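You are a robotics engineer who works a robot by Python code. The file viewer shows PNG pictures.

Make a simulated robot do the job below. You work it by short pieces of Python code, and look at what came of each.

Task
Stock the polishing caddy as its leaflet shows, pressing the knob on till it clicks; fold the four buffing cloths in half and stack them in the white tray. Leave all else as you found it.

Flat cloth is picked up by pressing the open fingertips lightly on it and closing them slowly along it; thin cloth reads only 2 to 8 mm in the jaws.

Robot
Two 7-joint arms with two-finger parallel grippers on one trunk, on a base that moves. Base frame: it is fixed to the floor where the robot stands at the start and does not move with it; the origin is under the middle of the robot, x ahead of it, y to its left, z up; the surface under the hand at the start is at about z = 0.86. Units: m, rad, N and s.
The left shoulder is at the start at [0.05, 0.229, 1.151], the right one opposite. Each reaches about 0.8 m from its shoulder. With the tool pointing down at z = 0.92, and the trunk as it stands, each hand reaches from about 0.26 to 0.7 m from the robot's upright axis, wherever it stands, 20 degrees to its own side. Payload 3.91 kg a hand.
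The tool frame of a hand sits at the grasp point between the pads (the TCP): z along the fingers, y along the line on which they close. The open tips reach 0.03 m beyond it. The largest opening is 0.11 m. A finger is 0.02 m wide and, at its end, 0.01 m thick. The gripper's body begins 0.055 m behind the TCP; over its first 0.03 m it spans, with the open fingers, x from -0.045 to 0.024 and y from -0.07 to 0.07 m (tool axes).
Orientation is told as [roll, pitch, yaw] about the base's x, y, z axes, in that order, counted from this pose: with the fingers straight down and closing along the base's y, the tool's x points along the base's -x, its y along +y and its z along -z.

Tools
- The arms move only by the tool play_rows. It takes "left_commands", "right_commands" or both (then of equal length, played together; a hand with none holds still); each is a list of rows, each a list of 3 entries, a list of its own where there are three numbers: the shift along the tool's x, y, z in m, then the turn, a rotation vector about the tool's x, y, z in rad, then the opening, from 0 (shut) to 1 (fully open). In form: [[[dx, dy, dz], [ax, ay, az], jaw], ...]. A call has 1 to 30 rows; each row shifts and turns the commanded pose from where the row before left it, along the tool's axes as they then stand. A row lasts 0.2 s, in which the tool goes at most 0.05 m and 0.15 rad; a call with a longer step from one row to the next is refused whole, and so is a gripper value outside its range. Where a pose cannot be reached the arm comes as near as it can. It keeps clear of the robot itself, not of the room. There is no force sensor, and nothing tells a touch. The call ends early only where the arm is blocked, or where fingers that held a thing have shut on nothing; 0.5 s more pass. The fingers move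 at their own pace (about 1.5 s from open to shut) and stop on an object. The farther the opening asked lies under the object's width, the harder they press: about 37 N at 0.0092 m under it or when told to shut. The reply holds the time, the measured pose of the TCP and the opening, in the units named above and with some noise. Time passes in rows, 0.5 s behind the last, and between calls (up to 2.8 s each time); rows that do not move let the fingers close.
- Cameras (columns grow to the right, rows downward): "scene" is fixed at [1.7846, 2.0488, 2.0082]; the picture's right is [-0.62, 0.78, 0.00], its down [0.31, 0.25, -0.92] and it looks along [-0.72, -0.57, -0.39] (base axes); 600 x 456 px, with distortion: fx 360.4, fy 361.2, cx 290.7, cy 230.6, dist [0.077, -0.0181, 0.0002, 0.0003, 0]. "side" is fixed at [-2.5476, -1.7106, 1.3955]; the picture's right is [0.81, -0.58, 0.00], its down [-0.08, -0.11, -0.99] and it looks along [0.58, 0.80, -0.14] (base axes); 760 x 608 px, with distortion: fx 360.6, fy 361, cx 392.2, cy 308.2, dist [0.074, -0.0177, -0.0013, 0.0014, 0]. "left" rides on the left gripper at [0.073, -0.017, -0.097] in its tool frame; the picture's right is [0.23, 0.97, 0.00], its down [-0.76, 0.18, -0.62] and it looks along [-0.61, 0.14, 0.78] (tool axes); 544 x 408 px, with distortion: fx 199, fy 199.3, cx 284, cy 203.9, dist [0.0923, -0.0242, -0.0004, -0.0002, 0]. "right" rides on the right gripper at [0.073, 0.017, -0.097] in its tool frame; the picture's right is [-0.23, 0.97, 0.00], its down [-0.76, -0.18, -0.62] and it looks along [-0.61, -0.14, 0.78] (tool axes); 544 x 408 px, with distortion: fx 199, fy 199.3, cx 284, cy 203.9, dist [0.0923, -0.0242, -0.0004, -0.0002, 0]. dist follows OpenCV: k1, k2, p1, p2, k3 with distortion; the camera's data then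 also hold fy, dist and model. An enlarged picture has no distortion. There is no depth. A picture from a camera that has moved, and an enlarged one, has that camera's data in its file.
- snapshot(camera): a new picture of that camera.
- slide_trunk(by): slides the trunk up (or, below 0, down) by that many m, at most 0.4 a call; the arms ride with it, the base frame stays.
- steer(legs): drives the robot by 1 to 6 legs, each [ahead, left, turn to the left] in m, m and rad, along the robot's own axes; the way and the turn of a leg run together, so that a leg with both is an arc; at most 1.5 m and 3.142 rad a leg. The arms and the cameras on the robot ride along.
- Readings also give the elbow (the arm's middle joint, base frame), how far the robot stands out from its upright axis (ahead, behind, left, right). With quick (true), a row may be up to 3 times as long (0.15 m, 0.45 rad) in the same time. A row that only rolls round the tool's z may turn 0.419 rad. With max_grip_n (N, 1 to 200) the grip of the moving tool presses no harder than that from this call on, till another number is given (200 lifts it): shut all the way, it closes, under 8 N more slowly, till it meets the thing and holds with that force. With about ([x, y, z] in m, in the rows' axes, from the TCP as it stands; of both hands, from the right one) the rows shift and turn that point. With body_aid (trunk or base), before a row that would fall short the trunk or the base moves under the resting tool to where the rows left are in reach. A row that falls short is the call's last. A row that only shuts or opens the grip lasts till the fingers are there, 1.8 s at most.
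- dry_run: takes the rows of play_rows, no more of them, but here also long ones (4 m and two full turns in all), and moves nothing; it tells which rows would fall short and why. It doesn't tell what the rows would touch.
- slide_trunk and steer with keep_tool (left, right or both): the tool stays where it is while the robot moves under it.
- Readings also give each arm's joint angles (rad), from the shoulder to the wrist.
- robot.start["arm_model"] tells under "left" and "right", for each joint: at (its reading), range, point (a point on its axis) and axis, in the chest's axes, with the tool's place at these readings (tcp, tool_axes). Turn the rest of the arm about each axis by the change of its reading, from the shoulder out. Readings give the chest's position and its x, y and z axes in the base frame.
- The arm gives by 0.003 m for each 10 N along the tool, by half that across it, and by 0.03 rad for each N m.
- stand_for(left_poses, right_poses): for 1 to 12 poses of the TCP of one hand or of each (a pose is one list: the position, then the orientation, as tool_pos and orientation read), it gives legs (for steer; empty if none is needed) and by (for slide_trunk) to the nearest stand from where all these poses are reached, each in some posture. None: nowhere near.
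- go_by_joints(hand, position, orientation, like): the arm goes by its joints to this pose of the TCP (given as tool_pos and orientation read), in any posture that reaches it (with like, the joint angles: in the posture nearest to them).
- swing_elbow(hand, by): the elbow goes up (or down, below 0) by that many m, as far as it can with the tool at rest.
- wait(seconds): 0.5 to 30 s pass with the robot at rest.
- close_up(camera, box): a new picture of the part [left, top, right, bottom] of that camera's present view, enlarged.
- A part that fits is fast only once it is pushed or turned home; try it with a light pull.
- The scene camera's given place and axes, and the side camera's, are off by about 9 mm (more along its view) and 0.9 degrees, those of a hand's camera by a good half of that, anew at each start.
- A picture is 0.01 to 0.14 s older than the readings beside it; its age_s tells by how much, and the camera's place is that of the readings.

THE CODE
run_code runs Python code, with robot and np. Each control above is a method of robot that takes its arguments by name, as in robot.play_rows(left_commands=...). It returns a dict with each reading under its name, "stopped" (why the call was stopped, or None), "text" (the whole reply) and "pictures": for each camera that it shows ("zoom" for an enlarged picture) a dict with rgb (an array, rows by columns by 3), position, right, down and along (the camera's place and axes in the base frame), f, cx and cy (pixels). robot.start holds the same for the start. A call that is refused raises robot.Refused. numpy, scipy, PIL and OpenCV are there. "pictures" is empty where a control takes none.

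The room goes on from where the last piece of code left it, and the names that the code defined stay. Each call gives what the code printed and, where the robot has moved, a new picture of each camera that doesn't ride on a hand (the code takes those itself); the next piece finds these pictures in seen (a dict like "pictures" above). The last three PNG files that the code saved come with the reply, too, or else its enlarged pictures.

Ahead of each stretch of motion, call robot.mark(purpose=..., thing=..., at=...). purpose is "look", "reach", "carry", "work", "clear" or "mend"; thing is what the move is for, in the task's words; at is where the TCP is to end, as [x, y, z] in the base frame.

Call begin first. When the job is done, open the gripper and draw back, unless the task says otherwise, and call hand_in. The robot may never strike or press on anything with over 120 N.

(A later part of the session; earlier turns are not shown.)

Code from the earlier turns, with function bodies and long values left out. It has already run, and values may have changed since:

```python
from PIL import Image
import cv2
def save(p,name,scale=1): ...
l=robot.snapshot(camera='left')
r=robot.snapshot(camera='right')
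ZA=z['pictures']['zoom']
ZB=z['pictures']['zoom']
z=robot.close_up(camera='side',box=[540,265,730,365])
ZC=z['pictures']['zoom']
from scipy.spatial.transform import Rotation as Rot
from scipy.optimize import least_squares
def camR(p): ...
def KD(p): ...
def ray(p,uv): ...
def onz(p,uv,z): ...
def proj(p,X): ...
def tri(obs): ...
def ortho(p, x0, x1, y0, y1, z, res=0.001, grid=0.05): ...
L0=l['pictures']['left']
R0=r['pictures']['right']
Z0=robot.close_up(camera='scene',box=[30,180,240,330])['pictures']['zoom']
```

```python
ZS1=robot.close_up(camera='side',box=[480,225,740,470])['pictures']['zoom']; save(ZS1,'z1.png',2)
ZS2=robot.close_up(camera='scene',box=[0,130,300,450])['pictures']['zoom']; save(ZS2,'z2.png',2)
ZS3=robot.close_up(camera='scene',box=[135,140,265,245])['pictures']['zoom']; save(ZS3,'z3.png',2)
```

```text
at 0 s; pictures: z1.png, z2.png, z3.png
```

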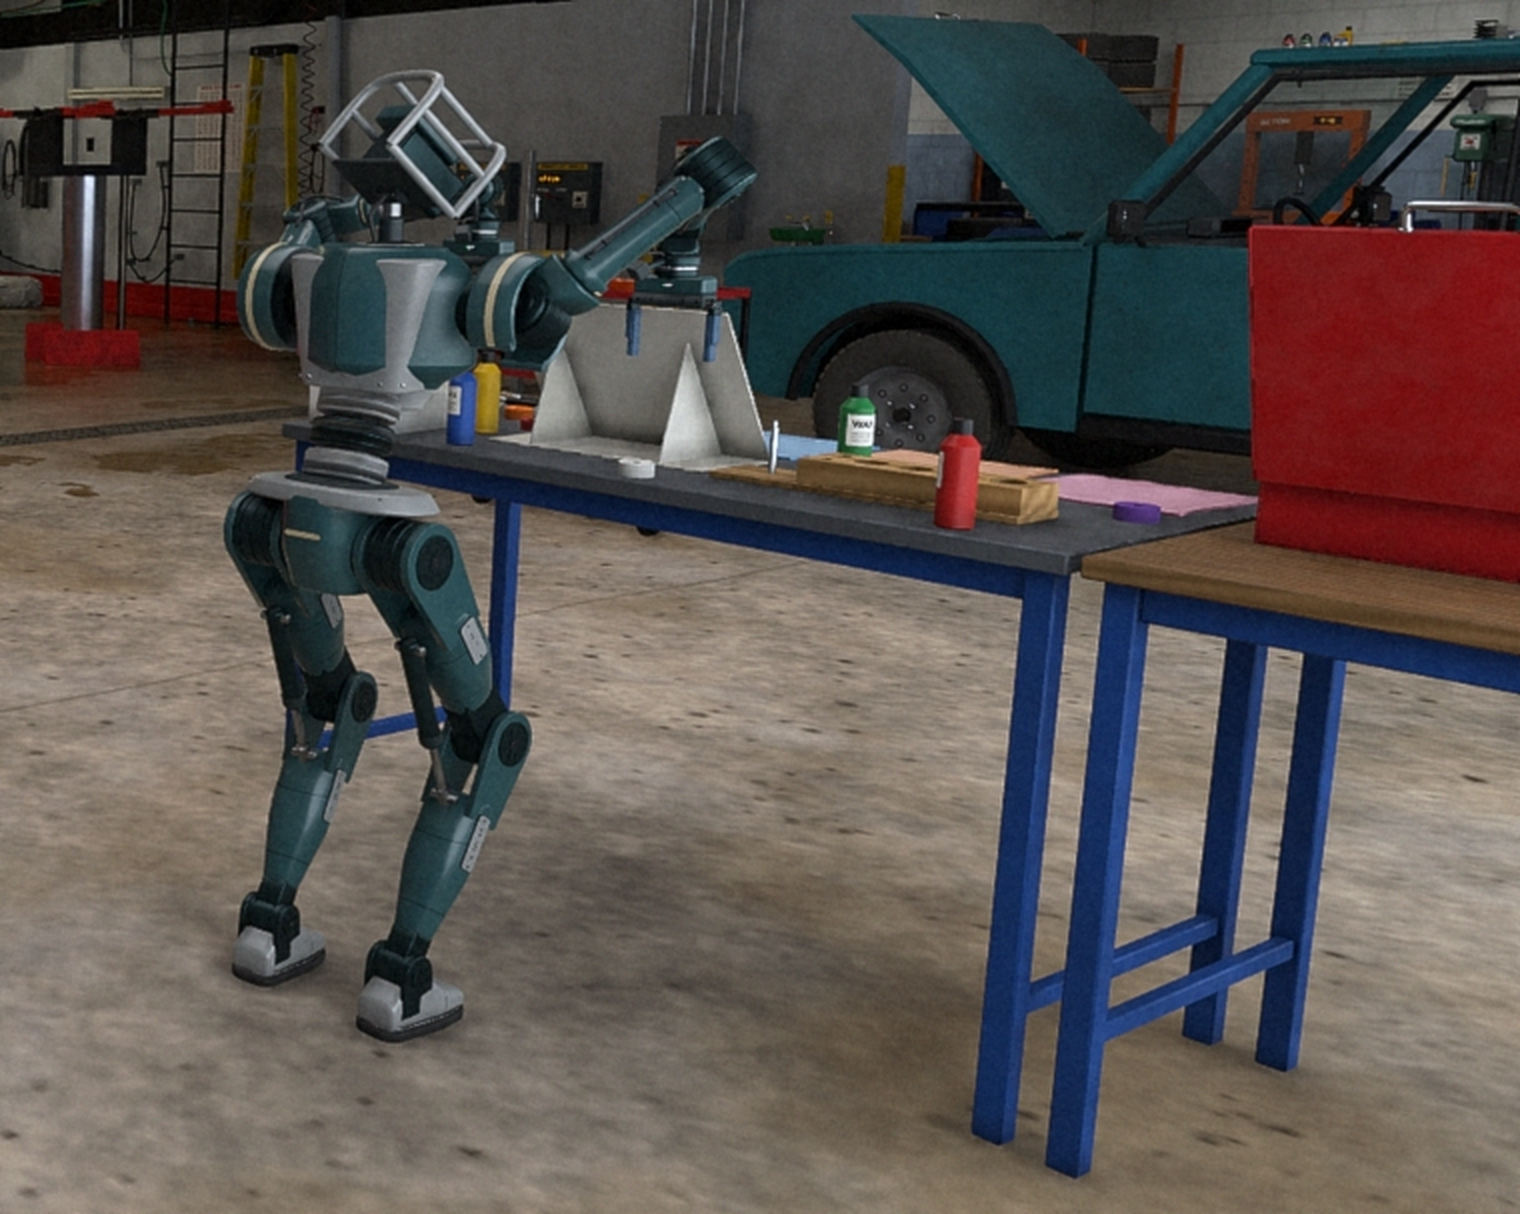

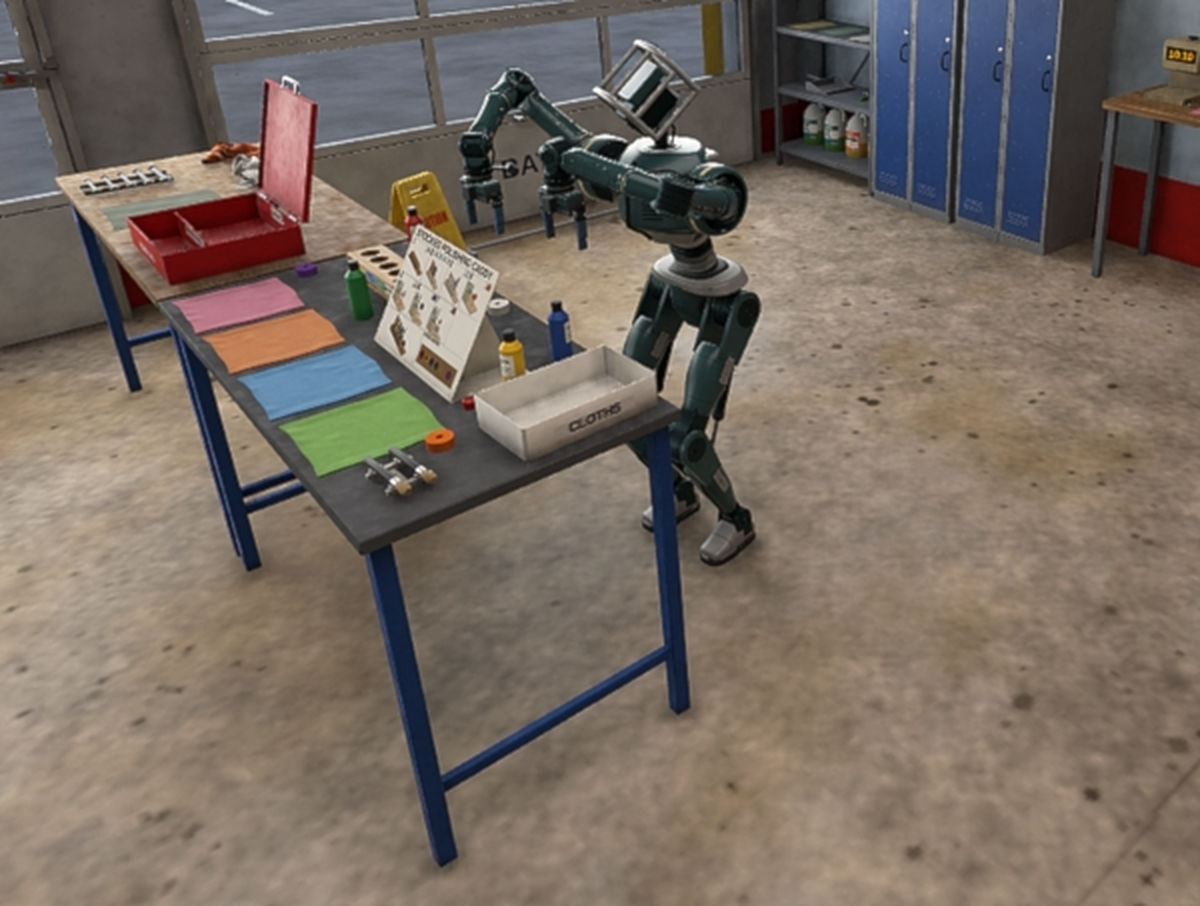

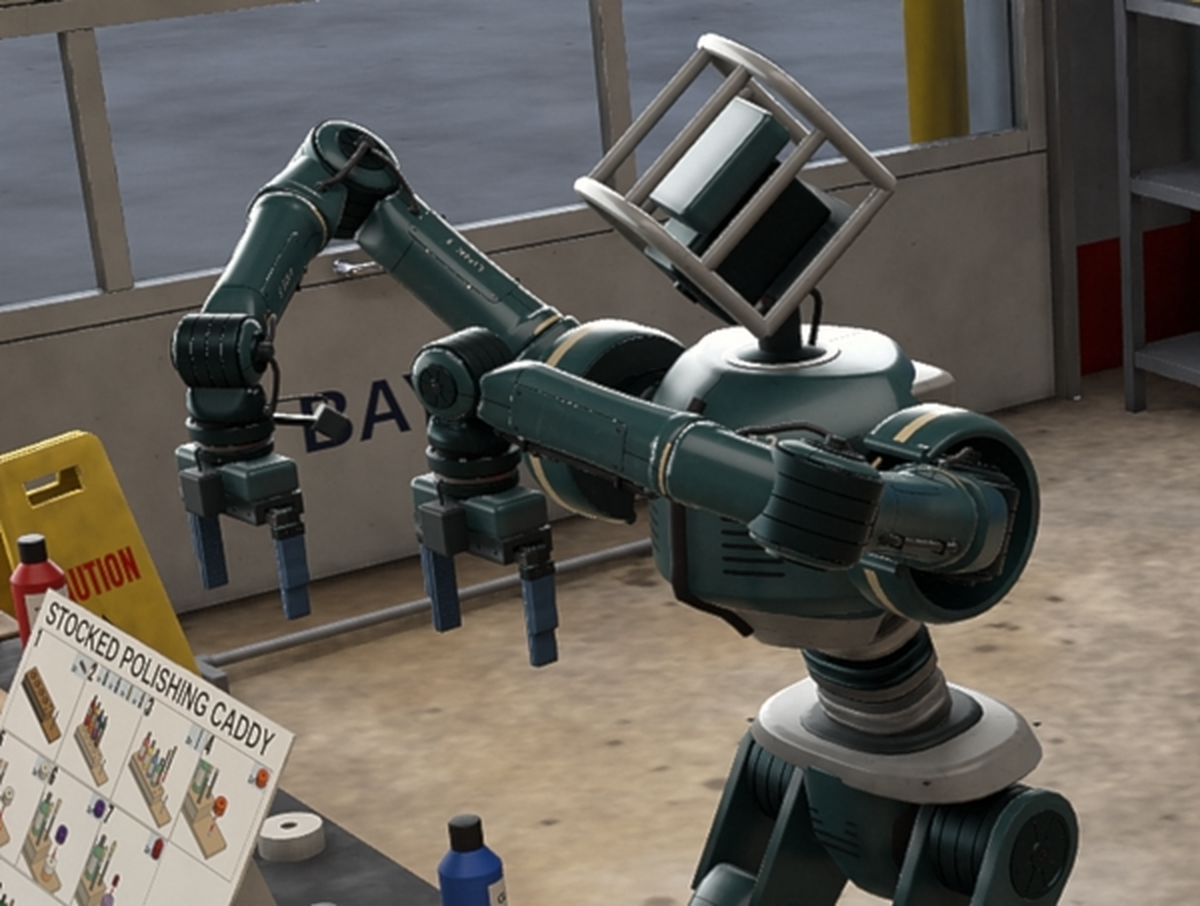

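```python
def cu(cam,box,name=None,scale=2):
    p=robot.close_up(camera=cam,box=[int(b) for b in box])['pictures']['zoom']
    if name: save(p,name,scale)
    return p
RA=cu('right',[0,110,200,290],'z1.png')
RB=cu('right',[170,90,400,270],'z2.png')
LA=cu('left',[0,20,240,200],'z3.png')
for q in (RA,RB,LA): print({k:v for k,v in q.items() if k!='rgb'},q['rgb'].shape)
```

```text
{'position': array([ 0.3271, -0.2501,  1.1892]), 'right': array([0.2171, 0.9761, 0.0031]), 'down': array([ 0.7615, -0.1713,  0.6251]), 'along': array([ 0.6108, -0.1334, -0.7805]), 'f': 467.4, 'cx': 626.9, 'cy': 213.3, 'age_s': 0.044} (410, 544, 3)
{'position': array([ 0.3271, -0.2501,  1.1892]), 'right': array([0.2171, 0.9761, 0.0031]), 'down': array([ 0.7615, -0.1713,  0.6251]), 'along': array([ 0.6108, -0.1334, -0.7805]), 'f': 462.7, 'cx': 269.6, 'cy': 257.4, 'age_s': 0.044} (410, 544, 3)
{'position': array([0.334 , 0.0616, 1.2386]), 'right': array([-2.281e-01,  9.737e-01,  8.000e-04]), 'down': array([0.7657, 0.1789, 0.6178]), 'along': array([ 0.6014,  0.1416, -0.7863]), 'f': 479.8, 'cx': 638.4, 'cy': 417.8, 'age_s': 0.043} (410, 544, 3)
at 0 s; pictures: z1.png, z2.png, z3.png
```

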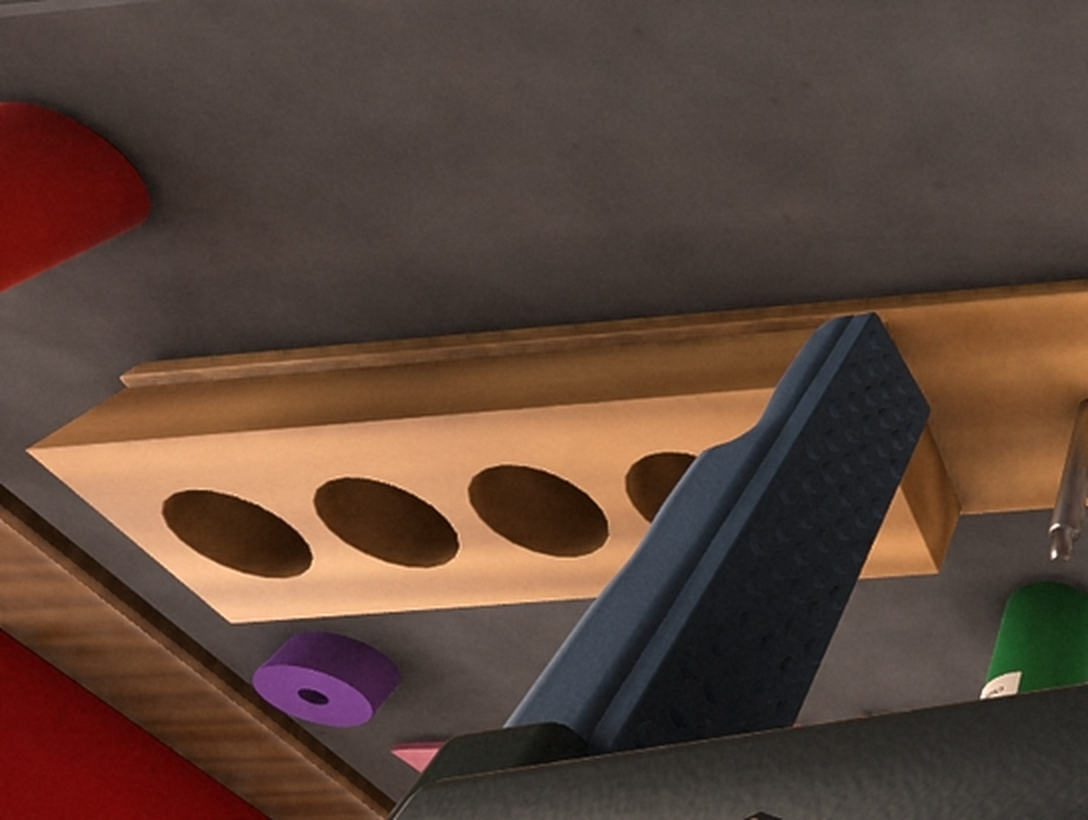

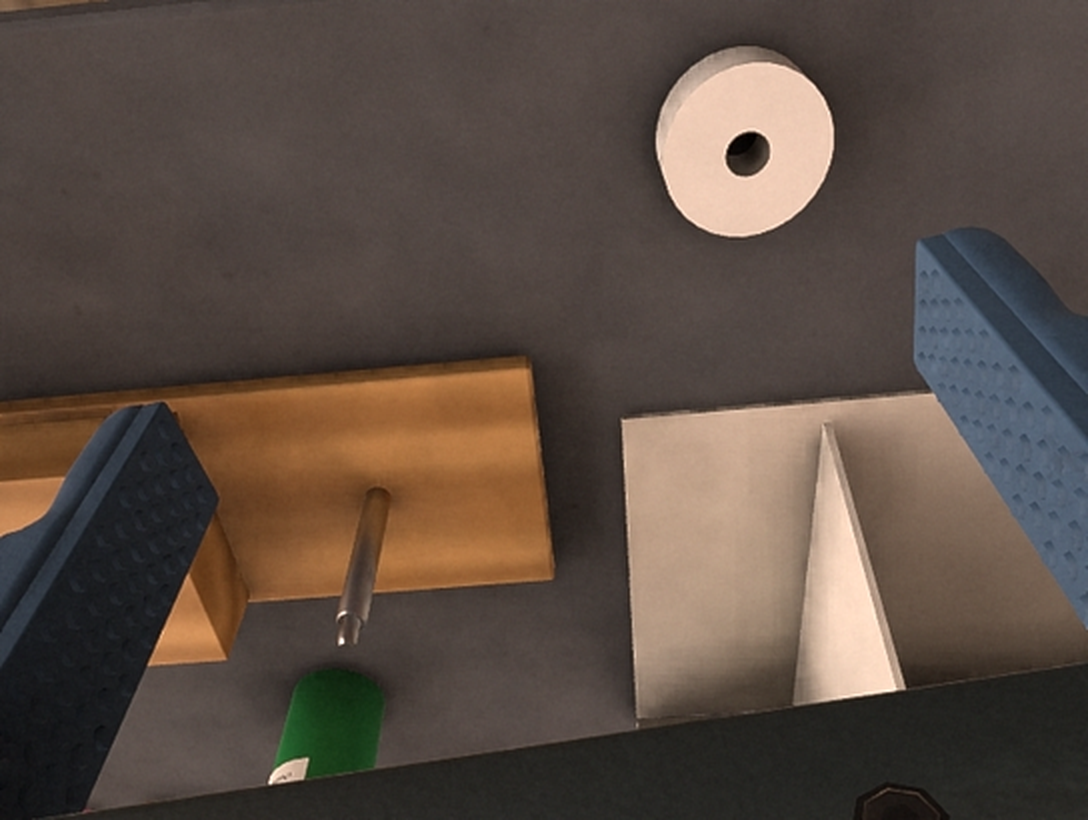

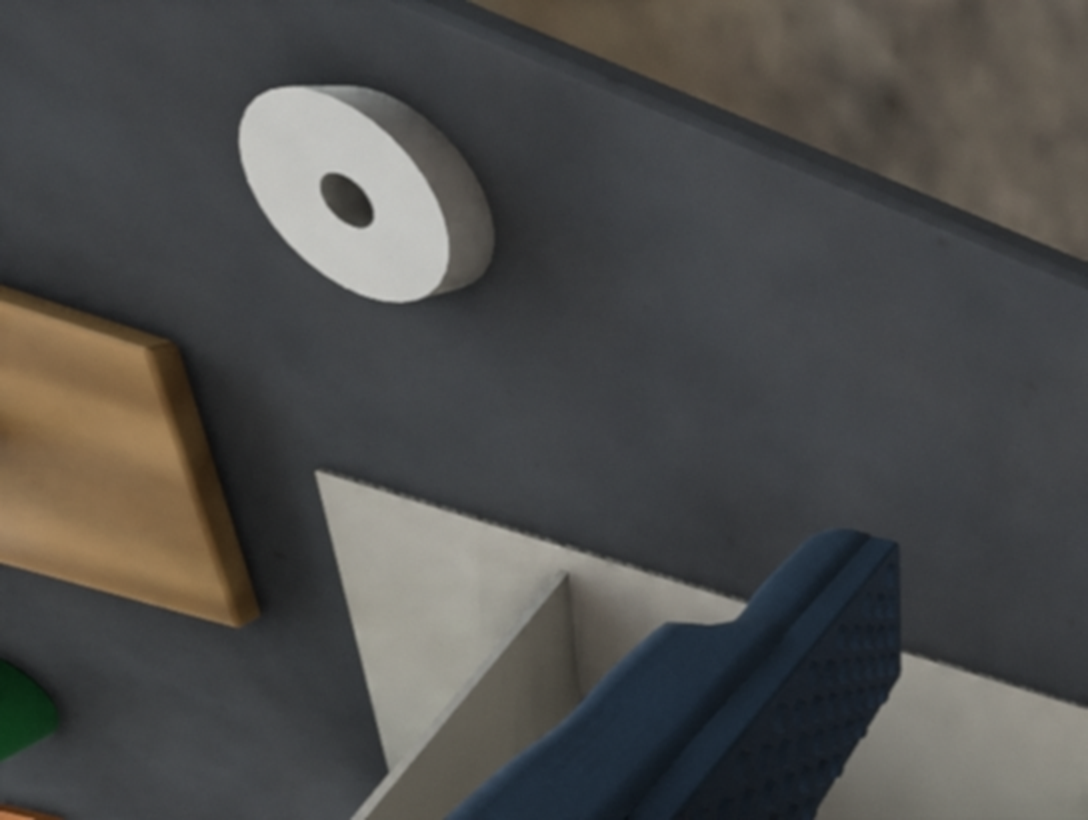

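```python
LB=cu('left',[270,130,500,280],'z1.png')
SA=cu('side',[525,275,635,340],'z2.png')
SB=cu('side',[605,295,715,360],'z3.png')
for q in (LB,SA,SB): print({k:v for k,v in q.items() if k!='rgb'},q['rgb'].shape)
```

```text
{'position': array([0.334 , 0.0616, 1.2386]), 'right': array([-2.281e-01,  9.737e-01,  8.000e-04]), 'down': array([0.7657, 0.1789, 0.6178]), 'along': array([ 0.6014,  0.1416, -0.7863]), 'f': 501.1, 'cx': 35.1, 'cy': 201.9, 'age_s': 0.043} (410, 544, 3)
{'position': array([-2.5476, -1.7106,  1.3955]), 'right': array([ 0.8123, -0.5832,  0.    ]), 'down': array([-0.0803, -0.1118, -0.9905]), 'along': array([ 0.5776,  0.8046, -0.1377]), 'f': 2629.2, 'cx': -957.2, 'cy': 307.8, 'age_s': 0.103} (607, 760, 3)
{'position': array([-2.5476, -1.7106,  1.3955]), 'right': array([ 0.8123, -0.5832,  0.    ]), 'down': array([-0.0803, -0.1118, -0.9905]), 'along': array([ 0.5776,  0.8046, -0.1377]), 'f': 2725.5, 'cx': -1568.1, 'cy': 159.9, 'age_s': 0.103} (607, 760, 3)
at 0 s; pictures: z1.png, z2.png, z3.png
```

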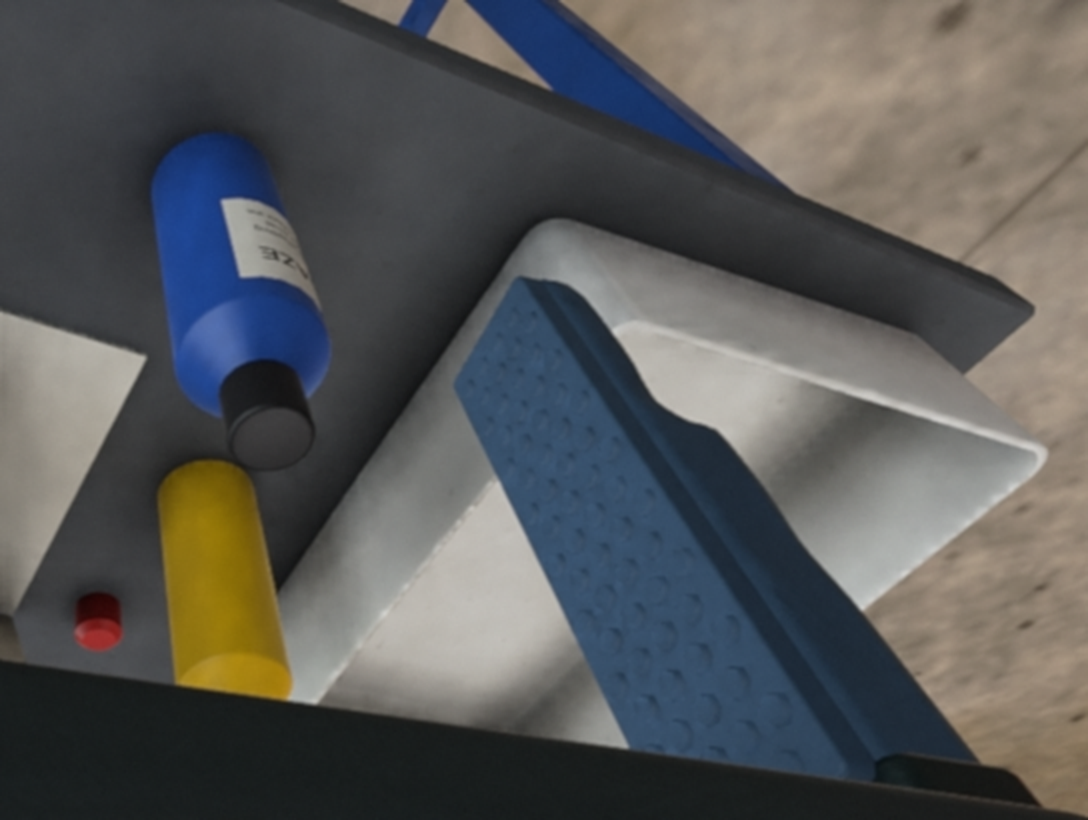

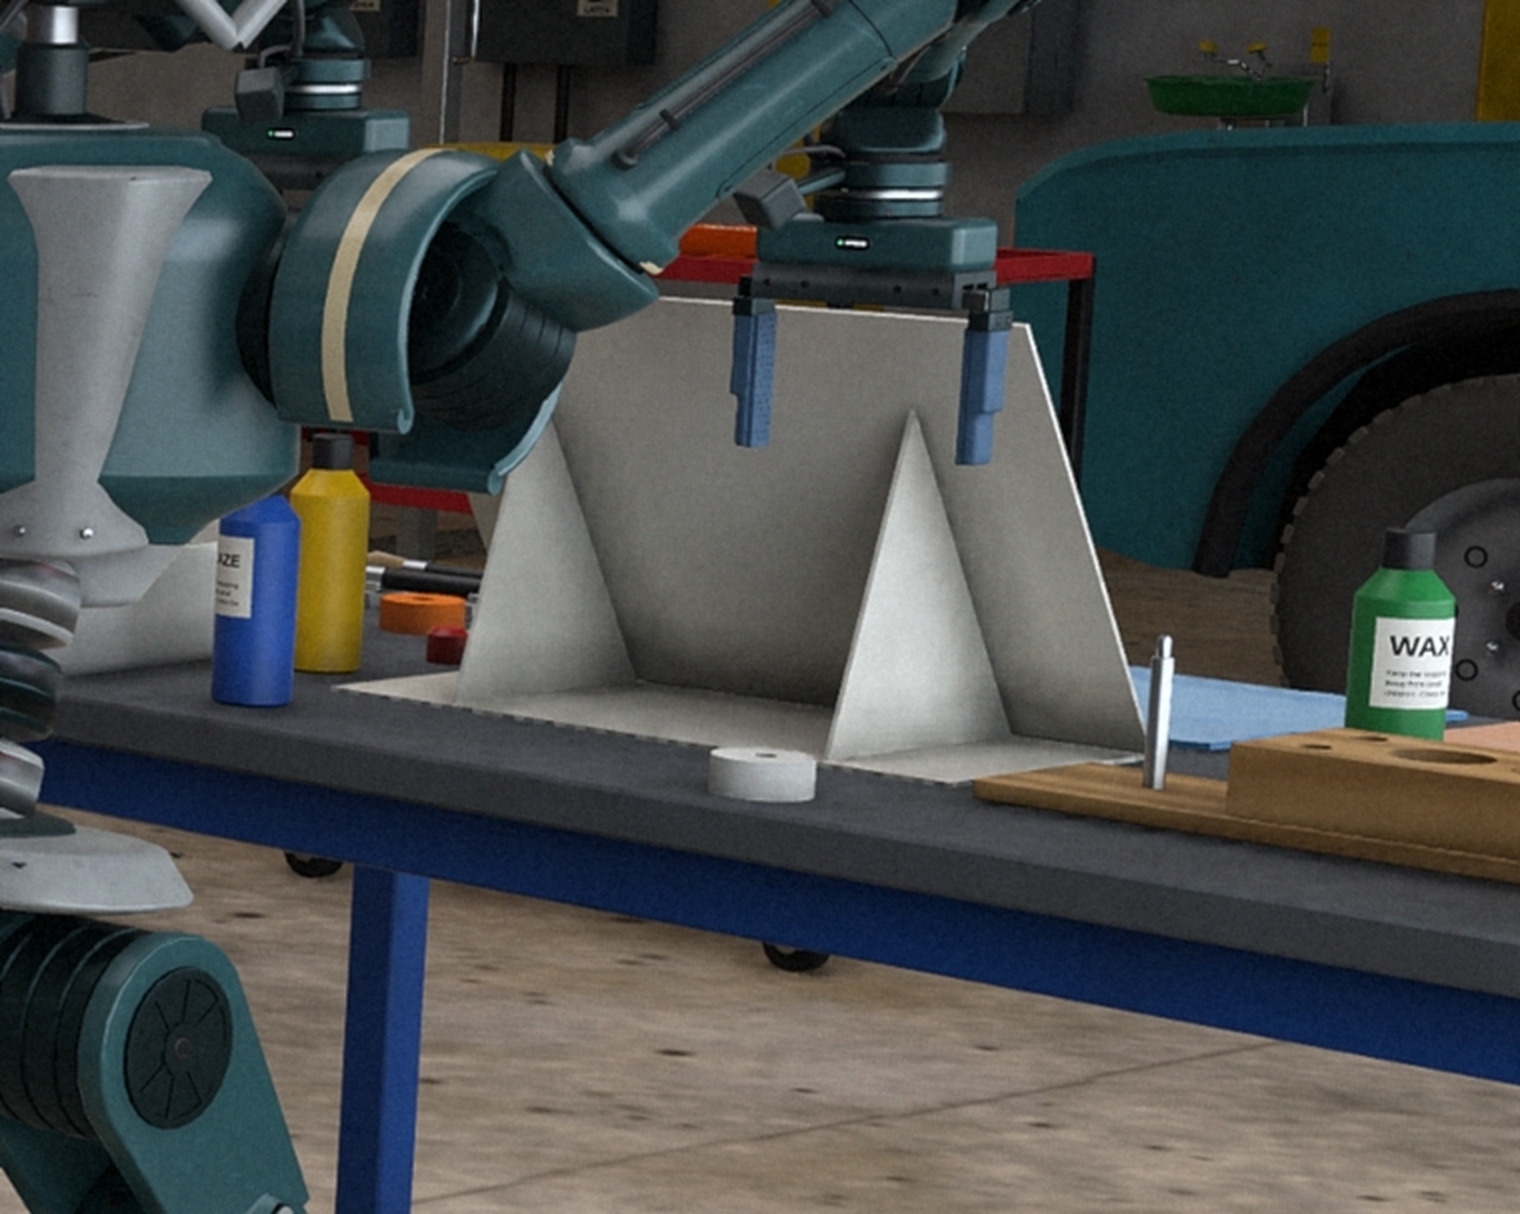

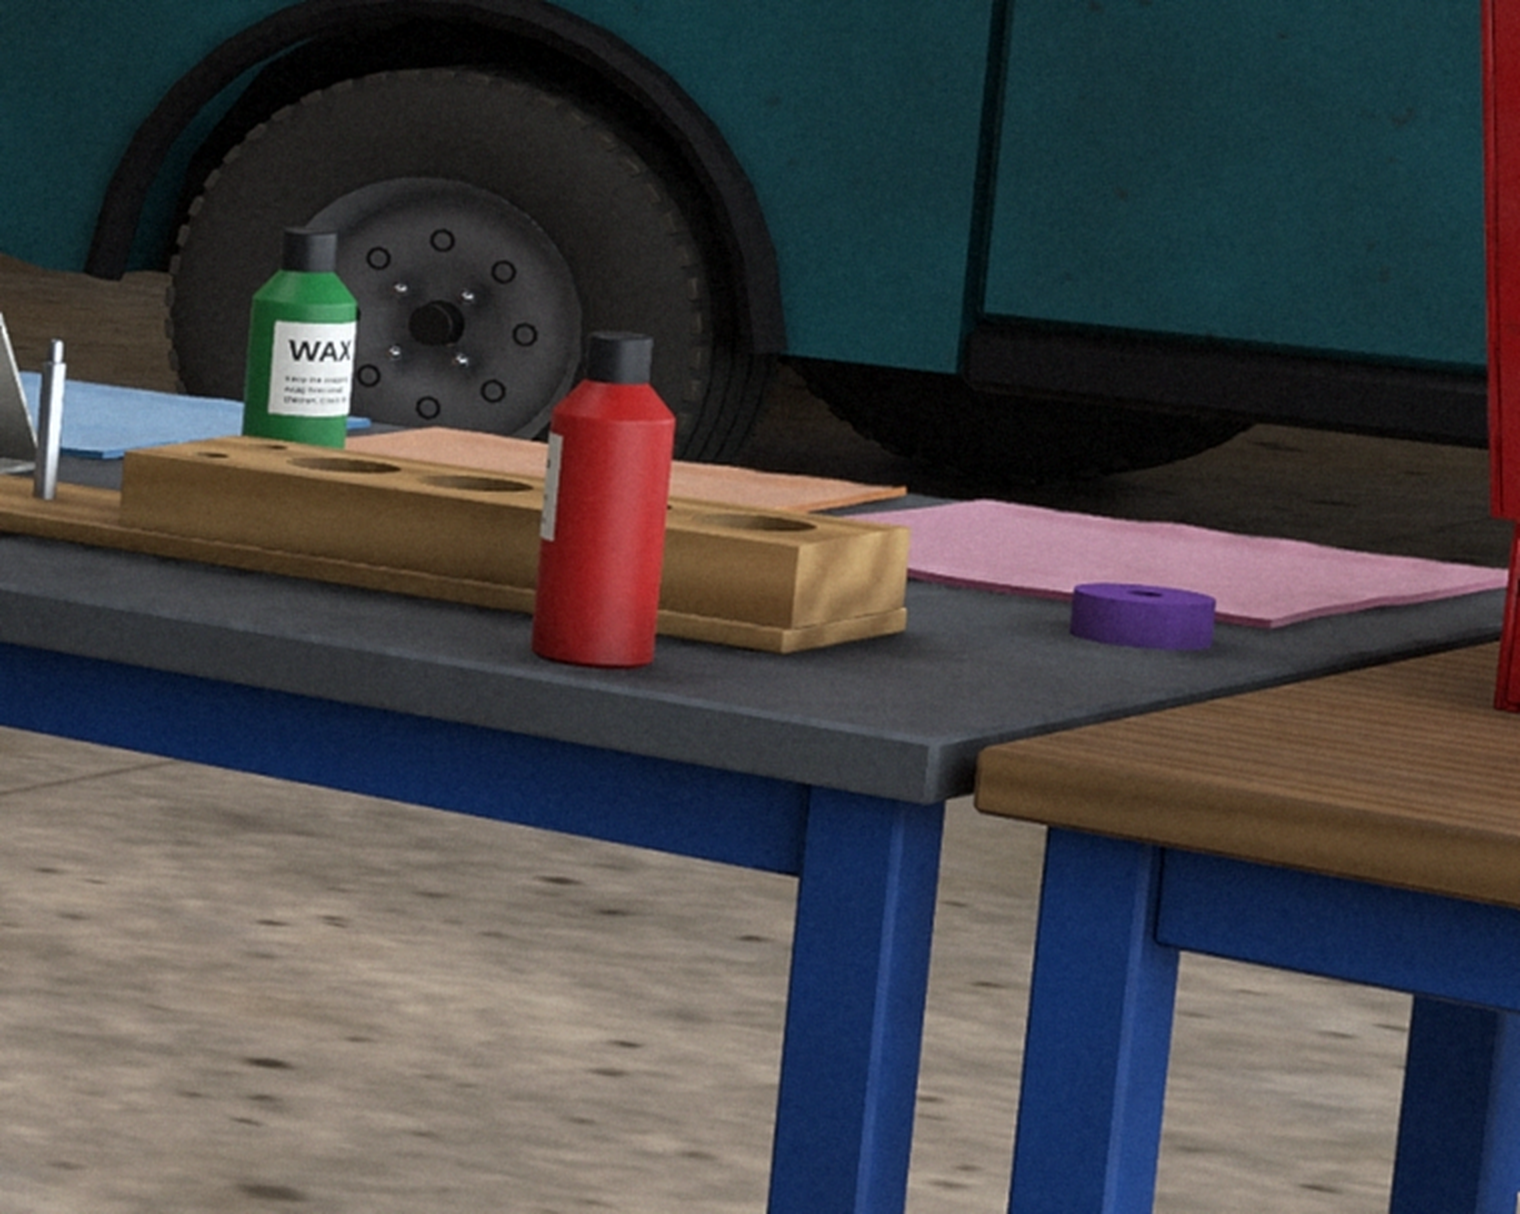

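```python
R_DOWN=np.diag([-1.,1.,-1.])
def ori2R(o): return Rot.from_euler('xyz',o).as_matrix()@R_DOWN
def R2ori(R): return Rot.from_matrix(R@R_DOWN).as_euler('xyz')
ZL=cu('scene',[110,203,175,275])
CORR={c:np.zeros(6) for c in ('scene','side','left','right')}
def fix(p,cam,corr=None):
    c=CORR[cam] if corr is None else corr
    R=camR(p); R2=R@Rot.from_rotvec(c[:3]).as_matrix()
    q=dict(p); q['position']=np.array(p['position'])+R@c[3:]; q['right'],q['down'],q['along']=R2.T; return q
def h(U,V,s=2): return ((U+.5)/s-.5,(V+.5)/s-.5)
OBS=[]
def add(cam,p,d,s=2):
    for k,uv in d.items(): OBS.append((cam,p,k,h(*uv,s)))
add('scene',ZL,dict(lf_top_r=(512,66),lf_top_l=(871,277),white=(864,412),purple=(22,252),gcap=(225,227),bcap=(1121,405),ycap=(911,537),knob=(735,833),blk_rf=(197,192),blk_rn=(357,154),h_red=(303,191),h_yel=(342,218),h_blu=(383,247)))
add('scene',ZA,dict(orange=(755,296),knob=(961,30)))
add('scene',ZB,dict(purple=(643,191),pink_rn=(531,231),pink_ln=(640,337),pink_lf=(231,440),pink_rf=(141,324),or_rn=(666,349),or_ln=(792,467),or_lf=(361,591),or_rf=(254,455),bl_rn=(819,484),bl_ln=(967,622),bl_lf=(511,766),bl_rf=(387,610),gr_rn=(998,642),gr_rf=(541,789),tab_rf=(92,324)))
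add('scene',ZS3,dict(Rm=(214,585),Rp=(297,614),Lm=(447,628),Lp=(543,662),rcap=(31,539)))
add('side',SA,dict(white=(767,754),gcap=(1410,530),ycap=(333,435),lf_top_r=(1028,324),lfb_l=(333,687),sp_top=(1164,636),sp_base=(1154,786),pl_ln=(973,780),blk_ln=(1230,743),h_b1=(1316,747),h_b2=(1375,739),h_grn=(1443,756),Rp=(751,446),Rm=(973,463),orange=(421,596)))
add('side',SB,dict(gcap=(311,230),rcap=(620,335),purple=(1146,592),blk_rn=(799,545),blk_rf=(910,529),blk_ln=(125,452),h_b1=(211,455),h_b2=(272,447),h_grn=(344,464),h_blu=(476,483),h_red=(752,523),sp_top=(56,341),tab_rn=(931,741),pink_rn=(1273,622),or_rf=(906,487),pink_lf=(980,500)))
add('right',RA,dict(blk_rn=(27,450),blk_rf=(231,623),h_red=(236,535),h_yel=(385,523),h_blu=(538,511),purple=(313,696),blk_lf=(938,572),pink_rn=(391,750),fR_mp=(876,313),fR_mm=(931,411)))
add('right',RB,dict(white=(747,154),pl_ln=(529,363),pl_lf=(553,578),lfb_r=(622,419),sp_top=(346,638),sp_base=(378,497),blk_lf=(227,660),fR_mp=(163,402),fR_mm=(220,498),fR_pp=(917,241),fR_pm=(914,368)))
add('left',LA,dict(white=(347,200),pl_ln=(148,347),pl_lf=(240,627),lfb_r=(316,471),fL_mp=(899,542),fL_mm=(901,672)))
add('left',LB,dict(bcap=(271,436),knob=(99,636),lfb_l=(146,356),tab_ln=(1034,311),fL_pp=(519,278),fL_pm=(455,385)))
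add('scene',ZS2,dict(tab_lf=(361,545),tab_ln=(680,410)))
S0=robot.start
TP={'L':(np.array(S0['left_tool_pos']),ori2R(S0['left_orientation'])),'R':(np.array(S0['right_tool_pos']),ori2R(S0['right_orientation']))}
KNOWN={}
for a in 'LR':
    P,Rm=TP[a]
    KNOWN[a+'m']=(P+Rm@[0,-0.06,0.03],0.003); KNOWN[a+'p']=(P+Rm@[0,0.06,0.03],0.003)
    for sy,cy in (('m',-1),('p',1)):
        for sx,cx in (('m',-1),('p',1)):
            KNOWN['f%s_%s%s'%(a,sy,sx)]=(P+Rm@[0.01*cx,0.055*cy,0.03],0.0007)
names=sorted({o[2] for o in OBS}); cams=list(CORR)
flat=dict(lfb_r=0.002,lfb_l=0.002,tab_ln=0,tab_rn=0,tab_rf=0,tab_lf=0,**{k:0.005 for k in names if k[:3] in('pin','or_','bl_','gr_')})
X0={}
for n in names:
    ob=[(o[1],o[3]) for o in OBS if o[2]==n]
    if n in KNOWN: X0[n]=KNOWN[n][0]
    elif len({o[0] for o in OBS if o[2]==n})>1 and n not in flat: X0[n]=tri(ob)[0]
    else: X0[n]=onz(ob[0][0],ob[0][1],0.87)
def unpack(x):
    return {c:x[6*i:6*i+6] for i,c in enumerate(cams)},x[24],{n:x[25+3*i:28+3*i] for i,n in enumerate(names)}
def res(x,show=False):
    C,zt,X=unpack(x); r=[]
    cache={}
    for cam,p,n,uv in OBS:
        if id(p) not in cache: cache[id(p)]=fix(p,cam,C[cam])
        e=(proj(cache[id(p)],X[n])[0]-uv)
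        if show and np.abs(e).max()>1.2: print(cam,n,e.round(1))
        r+=list(e/1.0)
    for c in cams:
        s=(0.009,0.006) if c in('scene','side') else (0.006,0.004)
        r+=list(C[c][:3]/s[0])+list(C[c][3:]/s[1])
    for n in names:
        if n in KNOWN: r+=list((X[n]-KNOWN[n][0])/KNOWN[n][1])
        if n in flat: r.append((X[n][2]-zt-flat[n])/0.001)
        r.append((X[n][2]-X0[n][2])/1.0)
    for grp in (['gcap','bcap','ycap','rcap'],['white','purple','orange'],['blk_rf','blk_rn','blk_ln','blk_lf','h_red','h_yel','h_blu','h_grn','h_b1','h_b2'],['pl_ln','pl_lf','sp_base'],['lf_top_r','lf_top_l']):
        m=np.mean([X[n][2] for n in grp]); r+=[(X[n][2]-m)/0.0007 for n in grp]
    r+=list((X['sp_top'][:2]-X['sp_base'][:2])/0.0007)
    return np.array(r)
x0=np.r_[np.zeros(24),0.86,np.concatenate([X0[n] for n in names])]
sol=least_squares(res,x0,loss='soft_l1',x_scale=0.005)
C,zt,X=unpack(sol.x); res(sol.x,True)
np.set_printoptions(precision=4,suppress=True,linewidth=160)
print(sol.cost,zt)
for c in cams: print(c,C[c]); CORR[c]=C[c].copy()
for n in names: print(n,X[n])
```

```text
scene purple [-1.2 -0.8]
scene Rp [1.  1.4]
right sp_top [-0.2  2.1]
22.97927200429895 0.8587351968214029
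scene [-0.009   0.0049 -0.0067  0.0041  0.0005  0.0017]
side [-0.004   0.0039  0.0075  0.0012 -0.0011  0.0017]
left [-0.0089  0.0043 -0.001  -0.0052 -0.0021  0.0136]
right [ 0.0046 -0.0036  0.0032  0.0012 -0.0008  0.0079]
Lm [0.4073 0.0185 1.1091]
Lp [0.4065 0.1388 1.1097]
Rm [ 0.4015 -0.3256  1.0622]
Rp [ 0.3994 -0.2052  1.0619]
bcap [0.5054 0.1554 1.0139]
bl_lf [ 1.0628 -0.0921  0.8637]
bl_ln [ 0.8141 -0.0524  0.8637]
bl_rf [ 1.0264 -0.3353  0.8637]
bl_rn [ 0.7777 -0.298   0.8637]
blk_lf [ 0.5869 -0.4435  0.9126]
blk_ln [ 0.4834 -0.4324  0.9126]
blk_rf [ 0.5467 -0.7599  0.9125]
blk_rn [ 0.4482 -0.7466  0.9127]
fL_mm [0.4161 0.0235 1.1105]
fL_mp [0.397  0.0235 1.111 ]
fL_pm [0.4158 0.1339 1.1105]
fL_pp [0.3967 0.1335 1.111 ]
fR_mm [ 0.41   -0.3212  1.0617]
fR_mp [ 0.3908 -0.3213  1.062 ]
fR_pm [ 0.41   -0.2108  1.0622]
fR_pp [ 0.3901 -0.2109  1.0622]
gcap [ 0.6775 -0.4354  1.0141]
gr_rf [ 1.0637 -0.0541  0.8637]
gr_rn [ 0.8154 -0.0151  0.8637]
h_b1 [ 0.5067 -0.4651  0.9126]
h_b2 [ 0.5583 -0.4731  0.9126]
h_blu [ 0.5191 -0.5832  0.9125]
h_grn [ 0.5291 -0.5189  0.9126]
h_red [ 0.5025 -0.7097  0.9127]
h_yel [ 0.5109 -0.647   0.9125]
knob [0.7645 0.1759 0.8801]
lf_top_l [0.6312 0.1453 1.1239]
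lf_top_r [ 0.5818 -0.2656  1.1239]
lfb_l [0.5915 0.1536 0.8607]
lfb_r [ 0.5385 -0.2619  0.8611]
or_lf [ 1.0258 -0.3725  0.8637]
or_ln [ 0.7764 -0.3351  0.8637]
or_rf [ 0.9887 -0.6203  0.8642]
or_rn [ 0.7403 -0.5787  0.8637]
orange [0.8893 0.2683 0.8812]
pink_lf [ 0.9887 -0.6549  0.8635]
pink_ln [ 0.7421 -0.6123  0.8637]
pink_rf [ 0.9515 -0.9007  0.8637]
pink_rn [ 0.703  -0.8626  0.8634]
pl_lf [ 0.6085 -0.3056  0.872 ]
pl_ln [ 0.4996 -0.2915  0.872 ]
purple [ 0.6314 -0.8309  0.8809]
rcap [ 0.3696 -0.6928  1.0143]
sp_base [ 0.5461 -0.3676  0.8726]
sp_top [ 0.5458 -0.3674  0.9573]
tab_lf [1.1534 0.4489 0.8587]
tab_ln [0.4801 0.5277 0.8585]
tab_rf [ 0.9694 -0.9398  0.8587]
tab_rn [ 0.2906 -0.8541  0.8587]
white [ 0.4365 -0.2057  0.881 ]
ycap [0.6672 0.2078 1.0142]
at 0 s; pictures: 021_zoom.png
```

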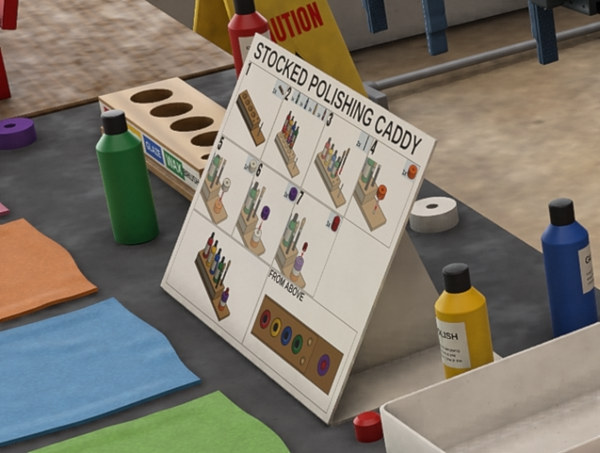

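```python
from scipy.ndimage import map_coordinates, gaussian_filter
TH=np.radians(-7.5); U=np.array([np.cos(TH),np.sin(TH),0]); V=np.array([-np.sin(TH),np.cos(TH),0]); Z=np.array([0,0,1.])
def T(u,v,z): return U*u+V*v+Z*z
def toT(P): P=np.array(P); return np.array([P@U,P@V,P[...,2]]).T
ZT=zt
def circ(c,r,ang): return np.array(c)+r*np.stack([np.cos(ang),np.sin(ang),0*ang],1)
def edgepts(p,P,Pout,w,sig=1.0):
    # strongest colour edge along the line from the picture of P towards that of Pout
    im=gaussian_filter(np.asarray(p['rgb']).astype(float),(sig,sig,0))
    a=proj(p,P); b=proj(p,Pout); n=b-a; n/=np.linalg.norm(n,axis=1)[:,None]
    t=np.arange(-w,w+.01,0.25); out=[];st=[]
    for ai,ni in zip(a,n):
        q=ai+t[:,None]*ni
        if q.min()<1 or q[:,0].max()>im.shape[1]-2 or q[:,1].max()>im.shape[0]-2: out.append(ai);st.append(0);continue
        s=np.stack([map_coordinates(im[...,k],[q[:,1],q[:,0]],order=1) for k in range(3)],1)
        g=np.linalg.norm(np.gradient(s,axis=0),axis=1); g=np.convolve(g,np.ones(5)/5,'same'); i=np.argmax(g)
        out.append(q[i]); st.append(g[i]*4 if 1<i<len(t)-2 else 0)
    return np.array(out),np.array(st)
def fitcirc(p,c,r,arc=(0,360),w=6,fixr=False,it=3,n=72,thr=2.0):
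    c=np.array(c,float); arcs=arc if isinstance(arc[0],(list,tuple)) else [arc]
    ang=np.concatenate([np.radians(np.linspace(a,b,max(6,int(n*(b-a)/360)),endpoint=False)) for a,b in arcs])
    for i in range(it):
        e,st=edgepts(p,circ(c,r,ang),circ(c,r*1.05,ang),max(2.5,w/(i+1)))
        Q=np.array([onz(p,x,c[2]) for x in e[st>thr]])
        f=lambda x: np.linalg.norm(Q[:,:2]-x[:2],axis=1)-(r if fixr else x[2])
        s=least_squares(f,[c[0],c[1],r],loss='cauchy',f_scale=0.0003); c[:2]=s.x[:2]; r=r if fixr else s.x[2]
    return c,r,float(np.median(np.abs(f(s.x)))),len(Q)
def draw(p,curves,name,scale=2,pts=()):
    im=np.array(Image.fromarray(np.asarray(p['rgb']).astype(np.uint8)).resize((p['rgb'].shape[1]*scale,p['rgb'].shape[0]*scale),Image.LANCZOS))
    for cv_ in curves:
        q=(proj(p,cv_)+.5)*scale-.5
        cv2.polylines(im,[(q*16).astype(np.int32)],False,(0,255,255),1,cv2.LINE_AA,4)
    for P in pts:
        q=(proj(p,P)[0]+.5)*scale-.5; cv2.drawMarker(im,(int(round(q[0])),int(round(q[1]))),(255,0,255),cv2.MARKER_CROSS,12,1)
    Image.fromarray(im).save(name)
A360=np.linspace(0,2*np.pi,73)
def cyl(c,r,z0,z1): return [circ([c[0],c[1],z],r,A360) for z in (z0,z1)]
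ra=fix(RA,'right');rb=fix(RB,'right');lb=fix(LB,'left');la=fix(LA,'left')
for k in ('h_red','h_yel','h_blu'): print(k,fitcirc(ra,X[k],0.025))
print('white',fitcirc(rb,X['white'],0.028),fitcirc(rb,X['white'],0.007))
print('white',fitcirc(la,X['white'],0.028),fitcirc(la,X['white'],0.007))
def bottle(c,z0=None):
    z0=ZT if z0 is None else z0
    return cyl(c,0.0225,z0,z0+0.117)+cyl(c,0.011,z0+0.134,z0+0.155)
draw(lb,bottle(X['bcap'])+bottle(X['ycap'])+cyl(X['knob'],0.013,ZT,ZT+0.017),'z1.png')
draw(fix(SB,'side'),bottle(X['rcap'])+bottle(X['gcap'])+cyl(X['purple'],0.028,ZT,ZT+0.022)+cyl(X['sp_base'],0.005,0.872,0.947)+cyl(X['sp_base'],0.003,0.947,0.957),'z2.png')
za=fix(ZA,'scene')
for k,uv in dict(b_far_tip=(537,687),b_near_tip=(717,605)).items():
    print(k,[toT(onz(za,h(*uv),z)) for z in (0.885,0.89,0.895)])
for k,uv in dict(b_far_end=(247,461),b_near_end=(424,387)).items():
    print(k,[toT(onz(za,h(*uv),z)) for z in (0.885,0.89,0.895)])
for k,uv in dict(r1=(256,603),r2=(399,717)).items(): print(k,toT(onz(za,h(*uv),ZT)))
ZTR=cu('scene',[150,245,230,297],'z3.png')
for n in names: 
    if n[0] not in 'fLR': print(n,toT(X[n]))
```

```text
h_red (array([ 0.5032, -0.7095,  0.9127]), np.float64(0.025019294983201875), 1.0130786348695048e-05, 72)
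h_yel (array([ 0.5113, -0.6463,  0.9125]), np.float64(0.025026295688051585), 4.240865360035512e-05, 72)
h_blu (array([ 0.5194, -0.5828,  0.9125]), np.float64(0.02499873434392658), 0.00013902150186479063, 72)
white (array([ 0.4368, -0.2055,  0.881 ]), np.float64(0.026913513776371852), 3.252233528774906e-06, 72) (array([ 0.4369, -0.2054,  0.881 ]), np.float64(0.006890026697660918), 9.42888032302901e-06, 72)
white (array([ 0.4365, -0.2057,  0.881 ]), np.float64(0.02694904452900687), 4.465348214900168e-05, 72) (array([ 0.4364, -0.2057,  0.881 ]), np.float64(0.006812147809232262), 1.164083024944541e-05, 72)
b_far_tip [array([0.9725, 0.5365, 0.885 ]), array([0.9748, 0.5442, 0.89  ]), array([0.9772, 0.5519, 0.895 ])]
b_near_tip [array([0.9224, 0.532 , 0.885 ]), array([0.925 , 0.5397, 0.89  ]), array([0.9275, 0.5474, 0.895 ])]
b_far_end [array([0.9864, 0.376 , 0.885 ]), array([0.9887, 0.3844, 0.89  ]), array([0.991 , 0.3929, 0.895 ])]
b_near_end [array([0.9363, 0.3717, 0.885 ]), array([0.9388, 0.3802, 0.89  ]), array([0.9413, 0.3886, 0.895 ])]
r1 [0.9995 0.4046 0.8587]
r2 [0.9924 0.4846 0.8587]
bcap [0.4808 0.22   1.0139]
bl_lf [1.0658 0.0474 0.8637]
bl_ln [0.814  0.0543 0.8637]
bl_rf [ 1.0614 -0.1985  0.8637]
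bl_rn [ 0.8099 -0.194   0.8637]
blk_lf [ 0.6398 -0.3631  0.9126]
blk_ln [ 0.5357 -0.3656  0.9126]
blk_rf [ 0.6412 -0.6821  0.9125]
blk_rn [ 0.5418 -0.6818  0.9127]
gcap [ 0.7285 -0.3432  1.0141]
gr_rf [1.0616 0.0852 0.8637]
gr_rn [0.8104 0.0915 0.8637]
h_b1 [ 0.5631 -0.395   0.9126]
h_b2 [ 0.6153 -0.3962  0.9126]
h_blu [ 0.5908 -0.5105  0.9125]
h_grn [ 0.5923 -0.4454  0.9126]
h_red [ 0.5908 -0.638   0.9127]
h_yel [ 0.591  -0.5748  0.9125]
knob [0.735  0.2742 0.8801]
lf_top_l [0.6068 0.2264 1.1239]
lf_top_r [ 0.6115 -0.1874  1.1239]
lfb_l [0.5664 0.2295 0.8607]
lfb_r [ 0.5681 -0.1894  0.8611]
or_lf [ 1.0656 -0.2354  0.8637]
or_ln [ 0.8135 -0.2309  0.8637]
or_rf [ 1.0612 -0.4859  0.8642]
or_rn [ 0.8095 -0.4771  0.8637]
orange [0.8466 0.3821 0.8812]
pink_lf [ 1.0657 -0.5202  0.8635]
pink_ln [ 0.8157 -0.5101  0.8637]
pink_rf [ 1.0609 -0.7688  0.8637]
pink_rn [ 0.8095 -0.7635  0.8634]
pl_lf [ 0.6432 -0.2235  0.872 ]
pl_ln [ 0.5334 -0.2238  0.872 ]
purple [ 0.7344 -0.7414  0.8809]
rcap [ 0.4569 -0.6386  1.0143]
sp_base [ 0.5894 -0.2931  0.8726]
sp_top [ 0.5891 -0.293   0.9573]
tab_lf [1.0849 0.5956 0.8587]
tab_ln [0.4072 0.5859 0.8585]
tab_rf [ 1.0838 -0.8053  0.8587]
tab_rn [ 0.3996 -0.8089  0.8587]
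white [ 0.4597 -0.1469  0.881 ]
ycap [0.6344 0.2931 1.0142]
at 0 s; pictures: z1.png, z2.png, z3.png
```

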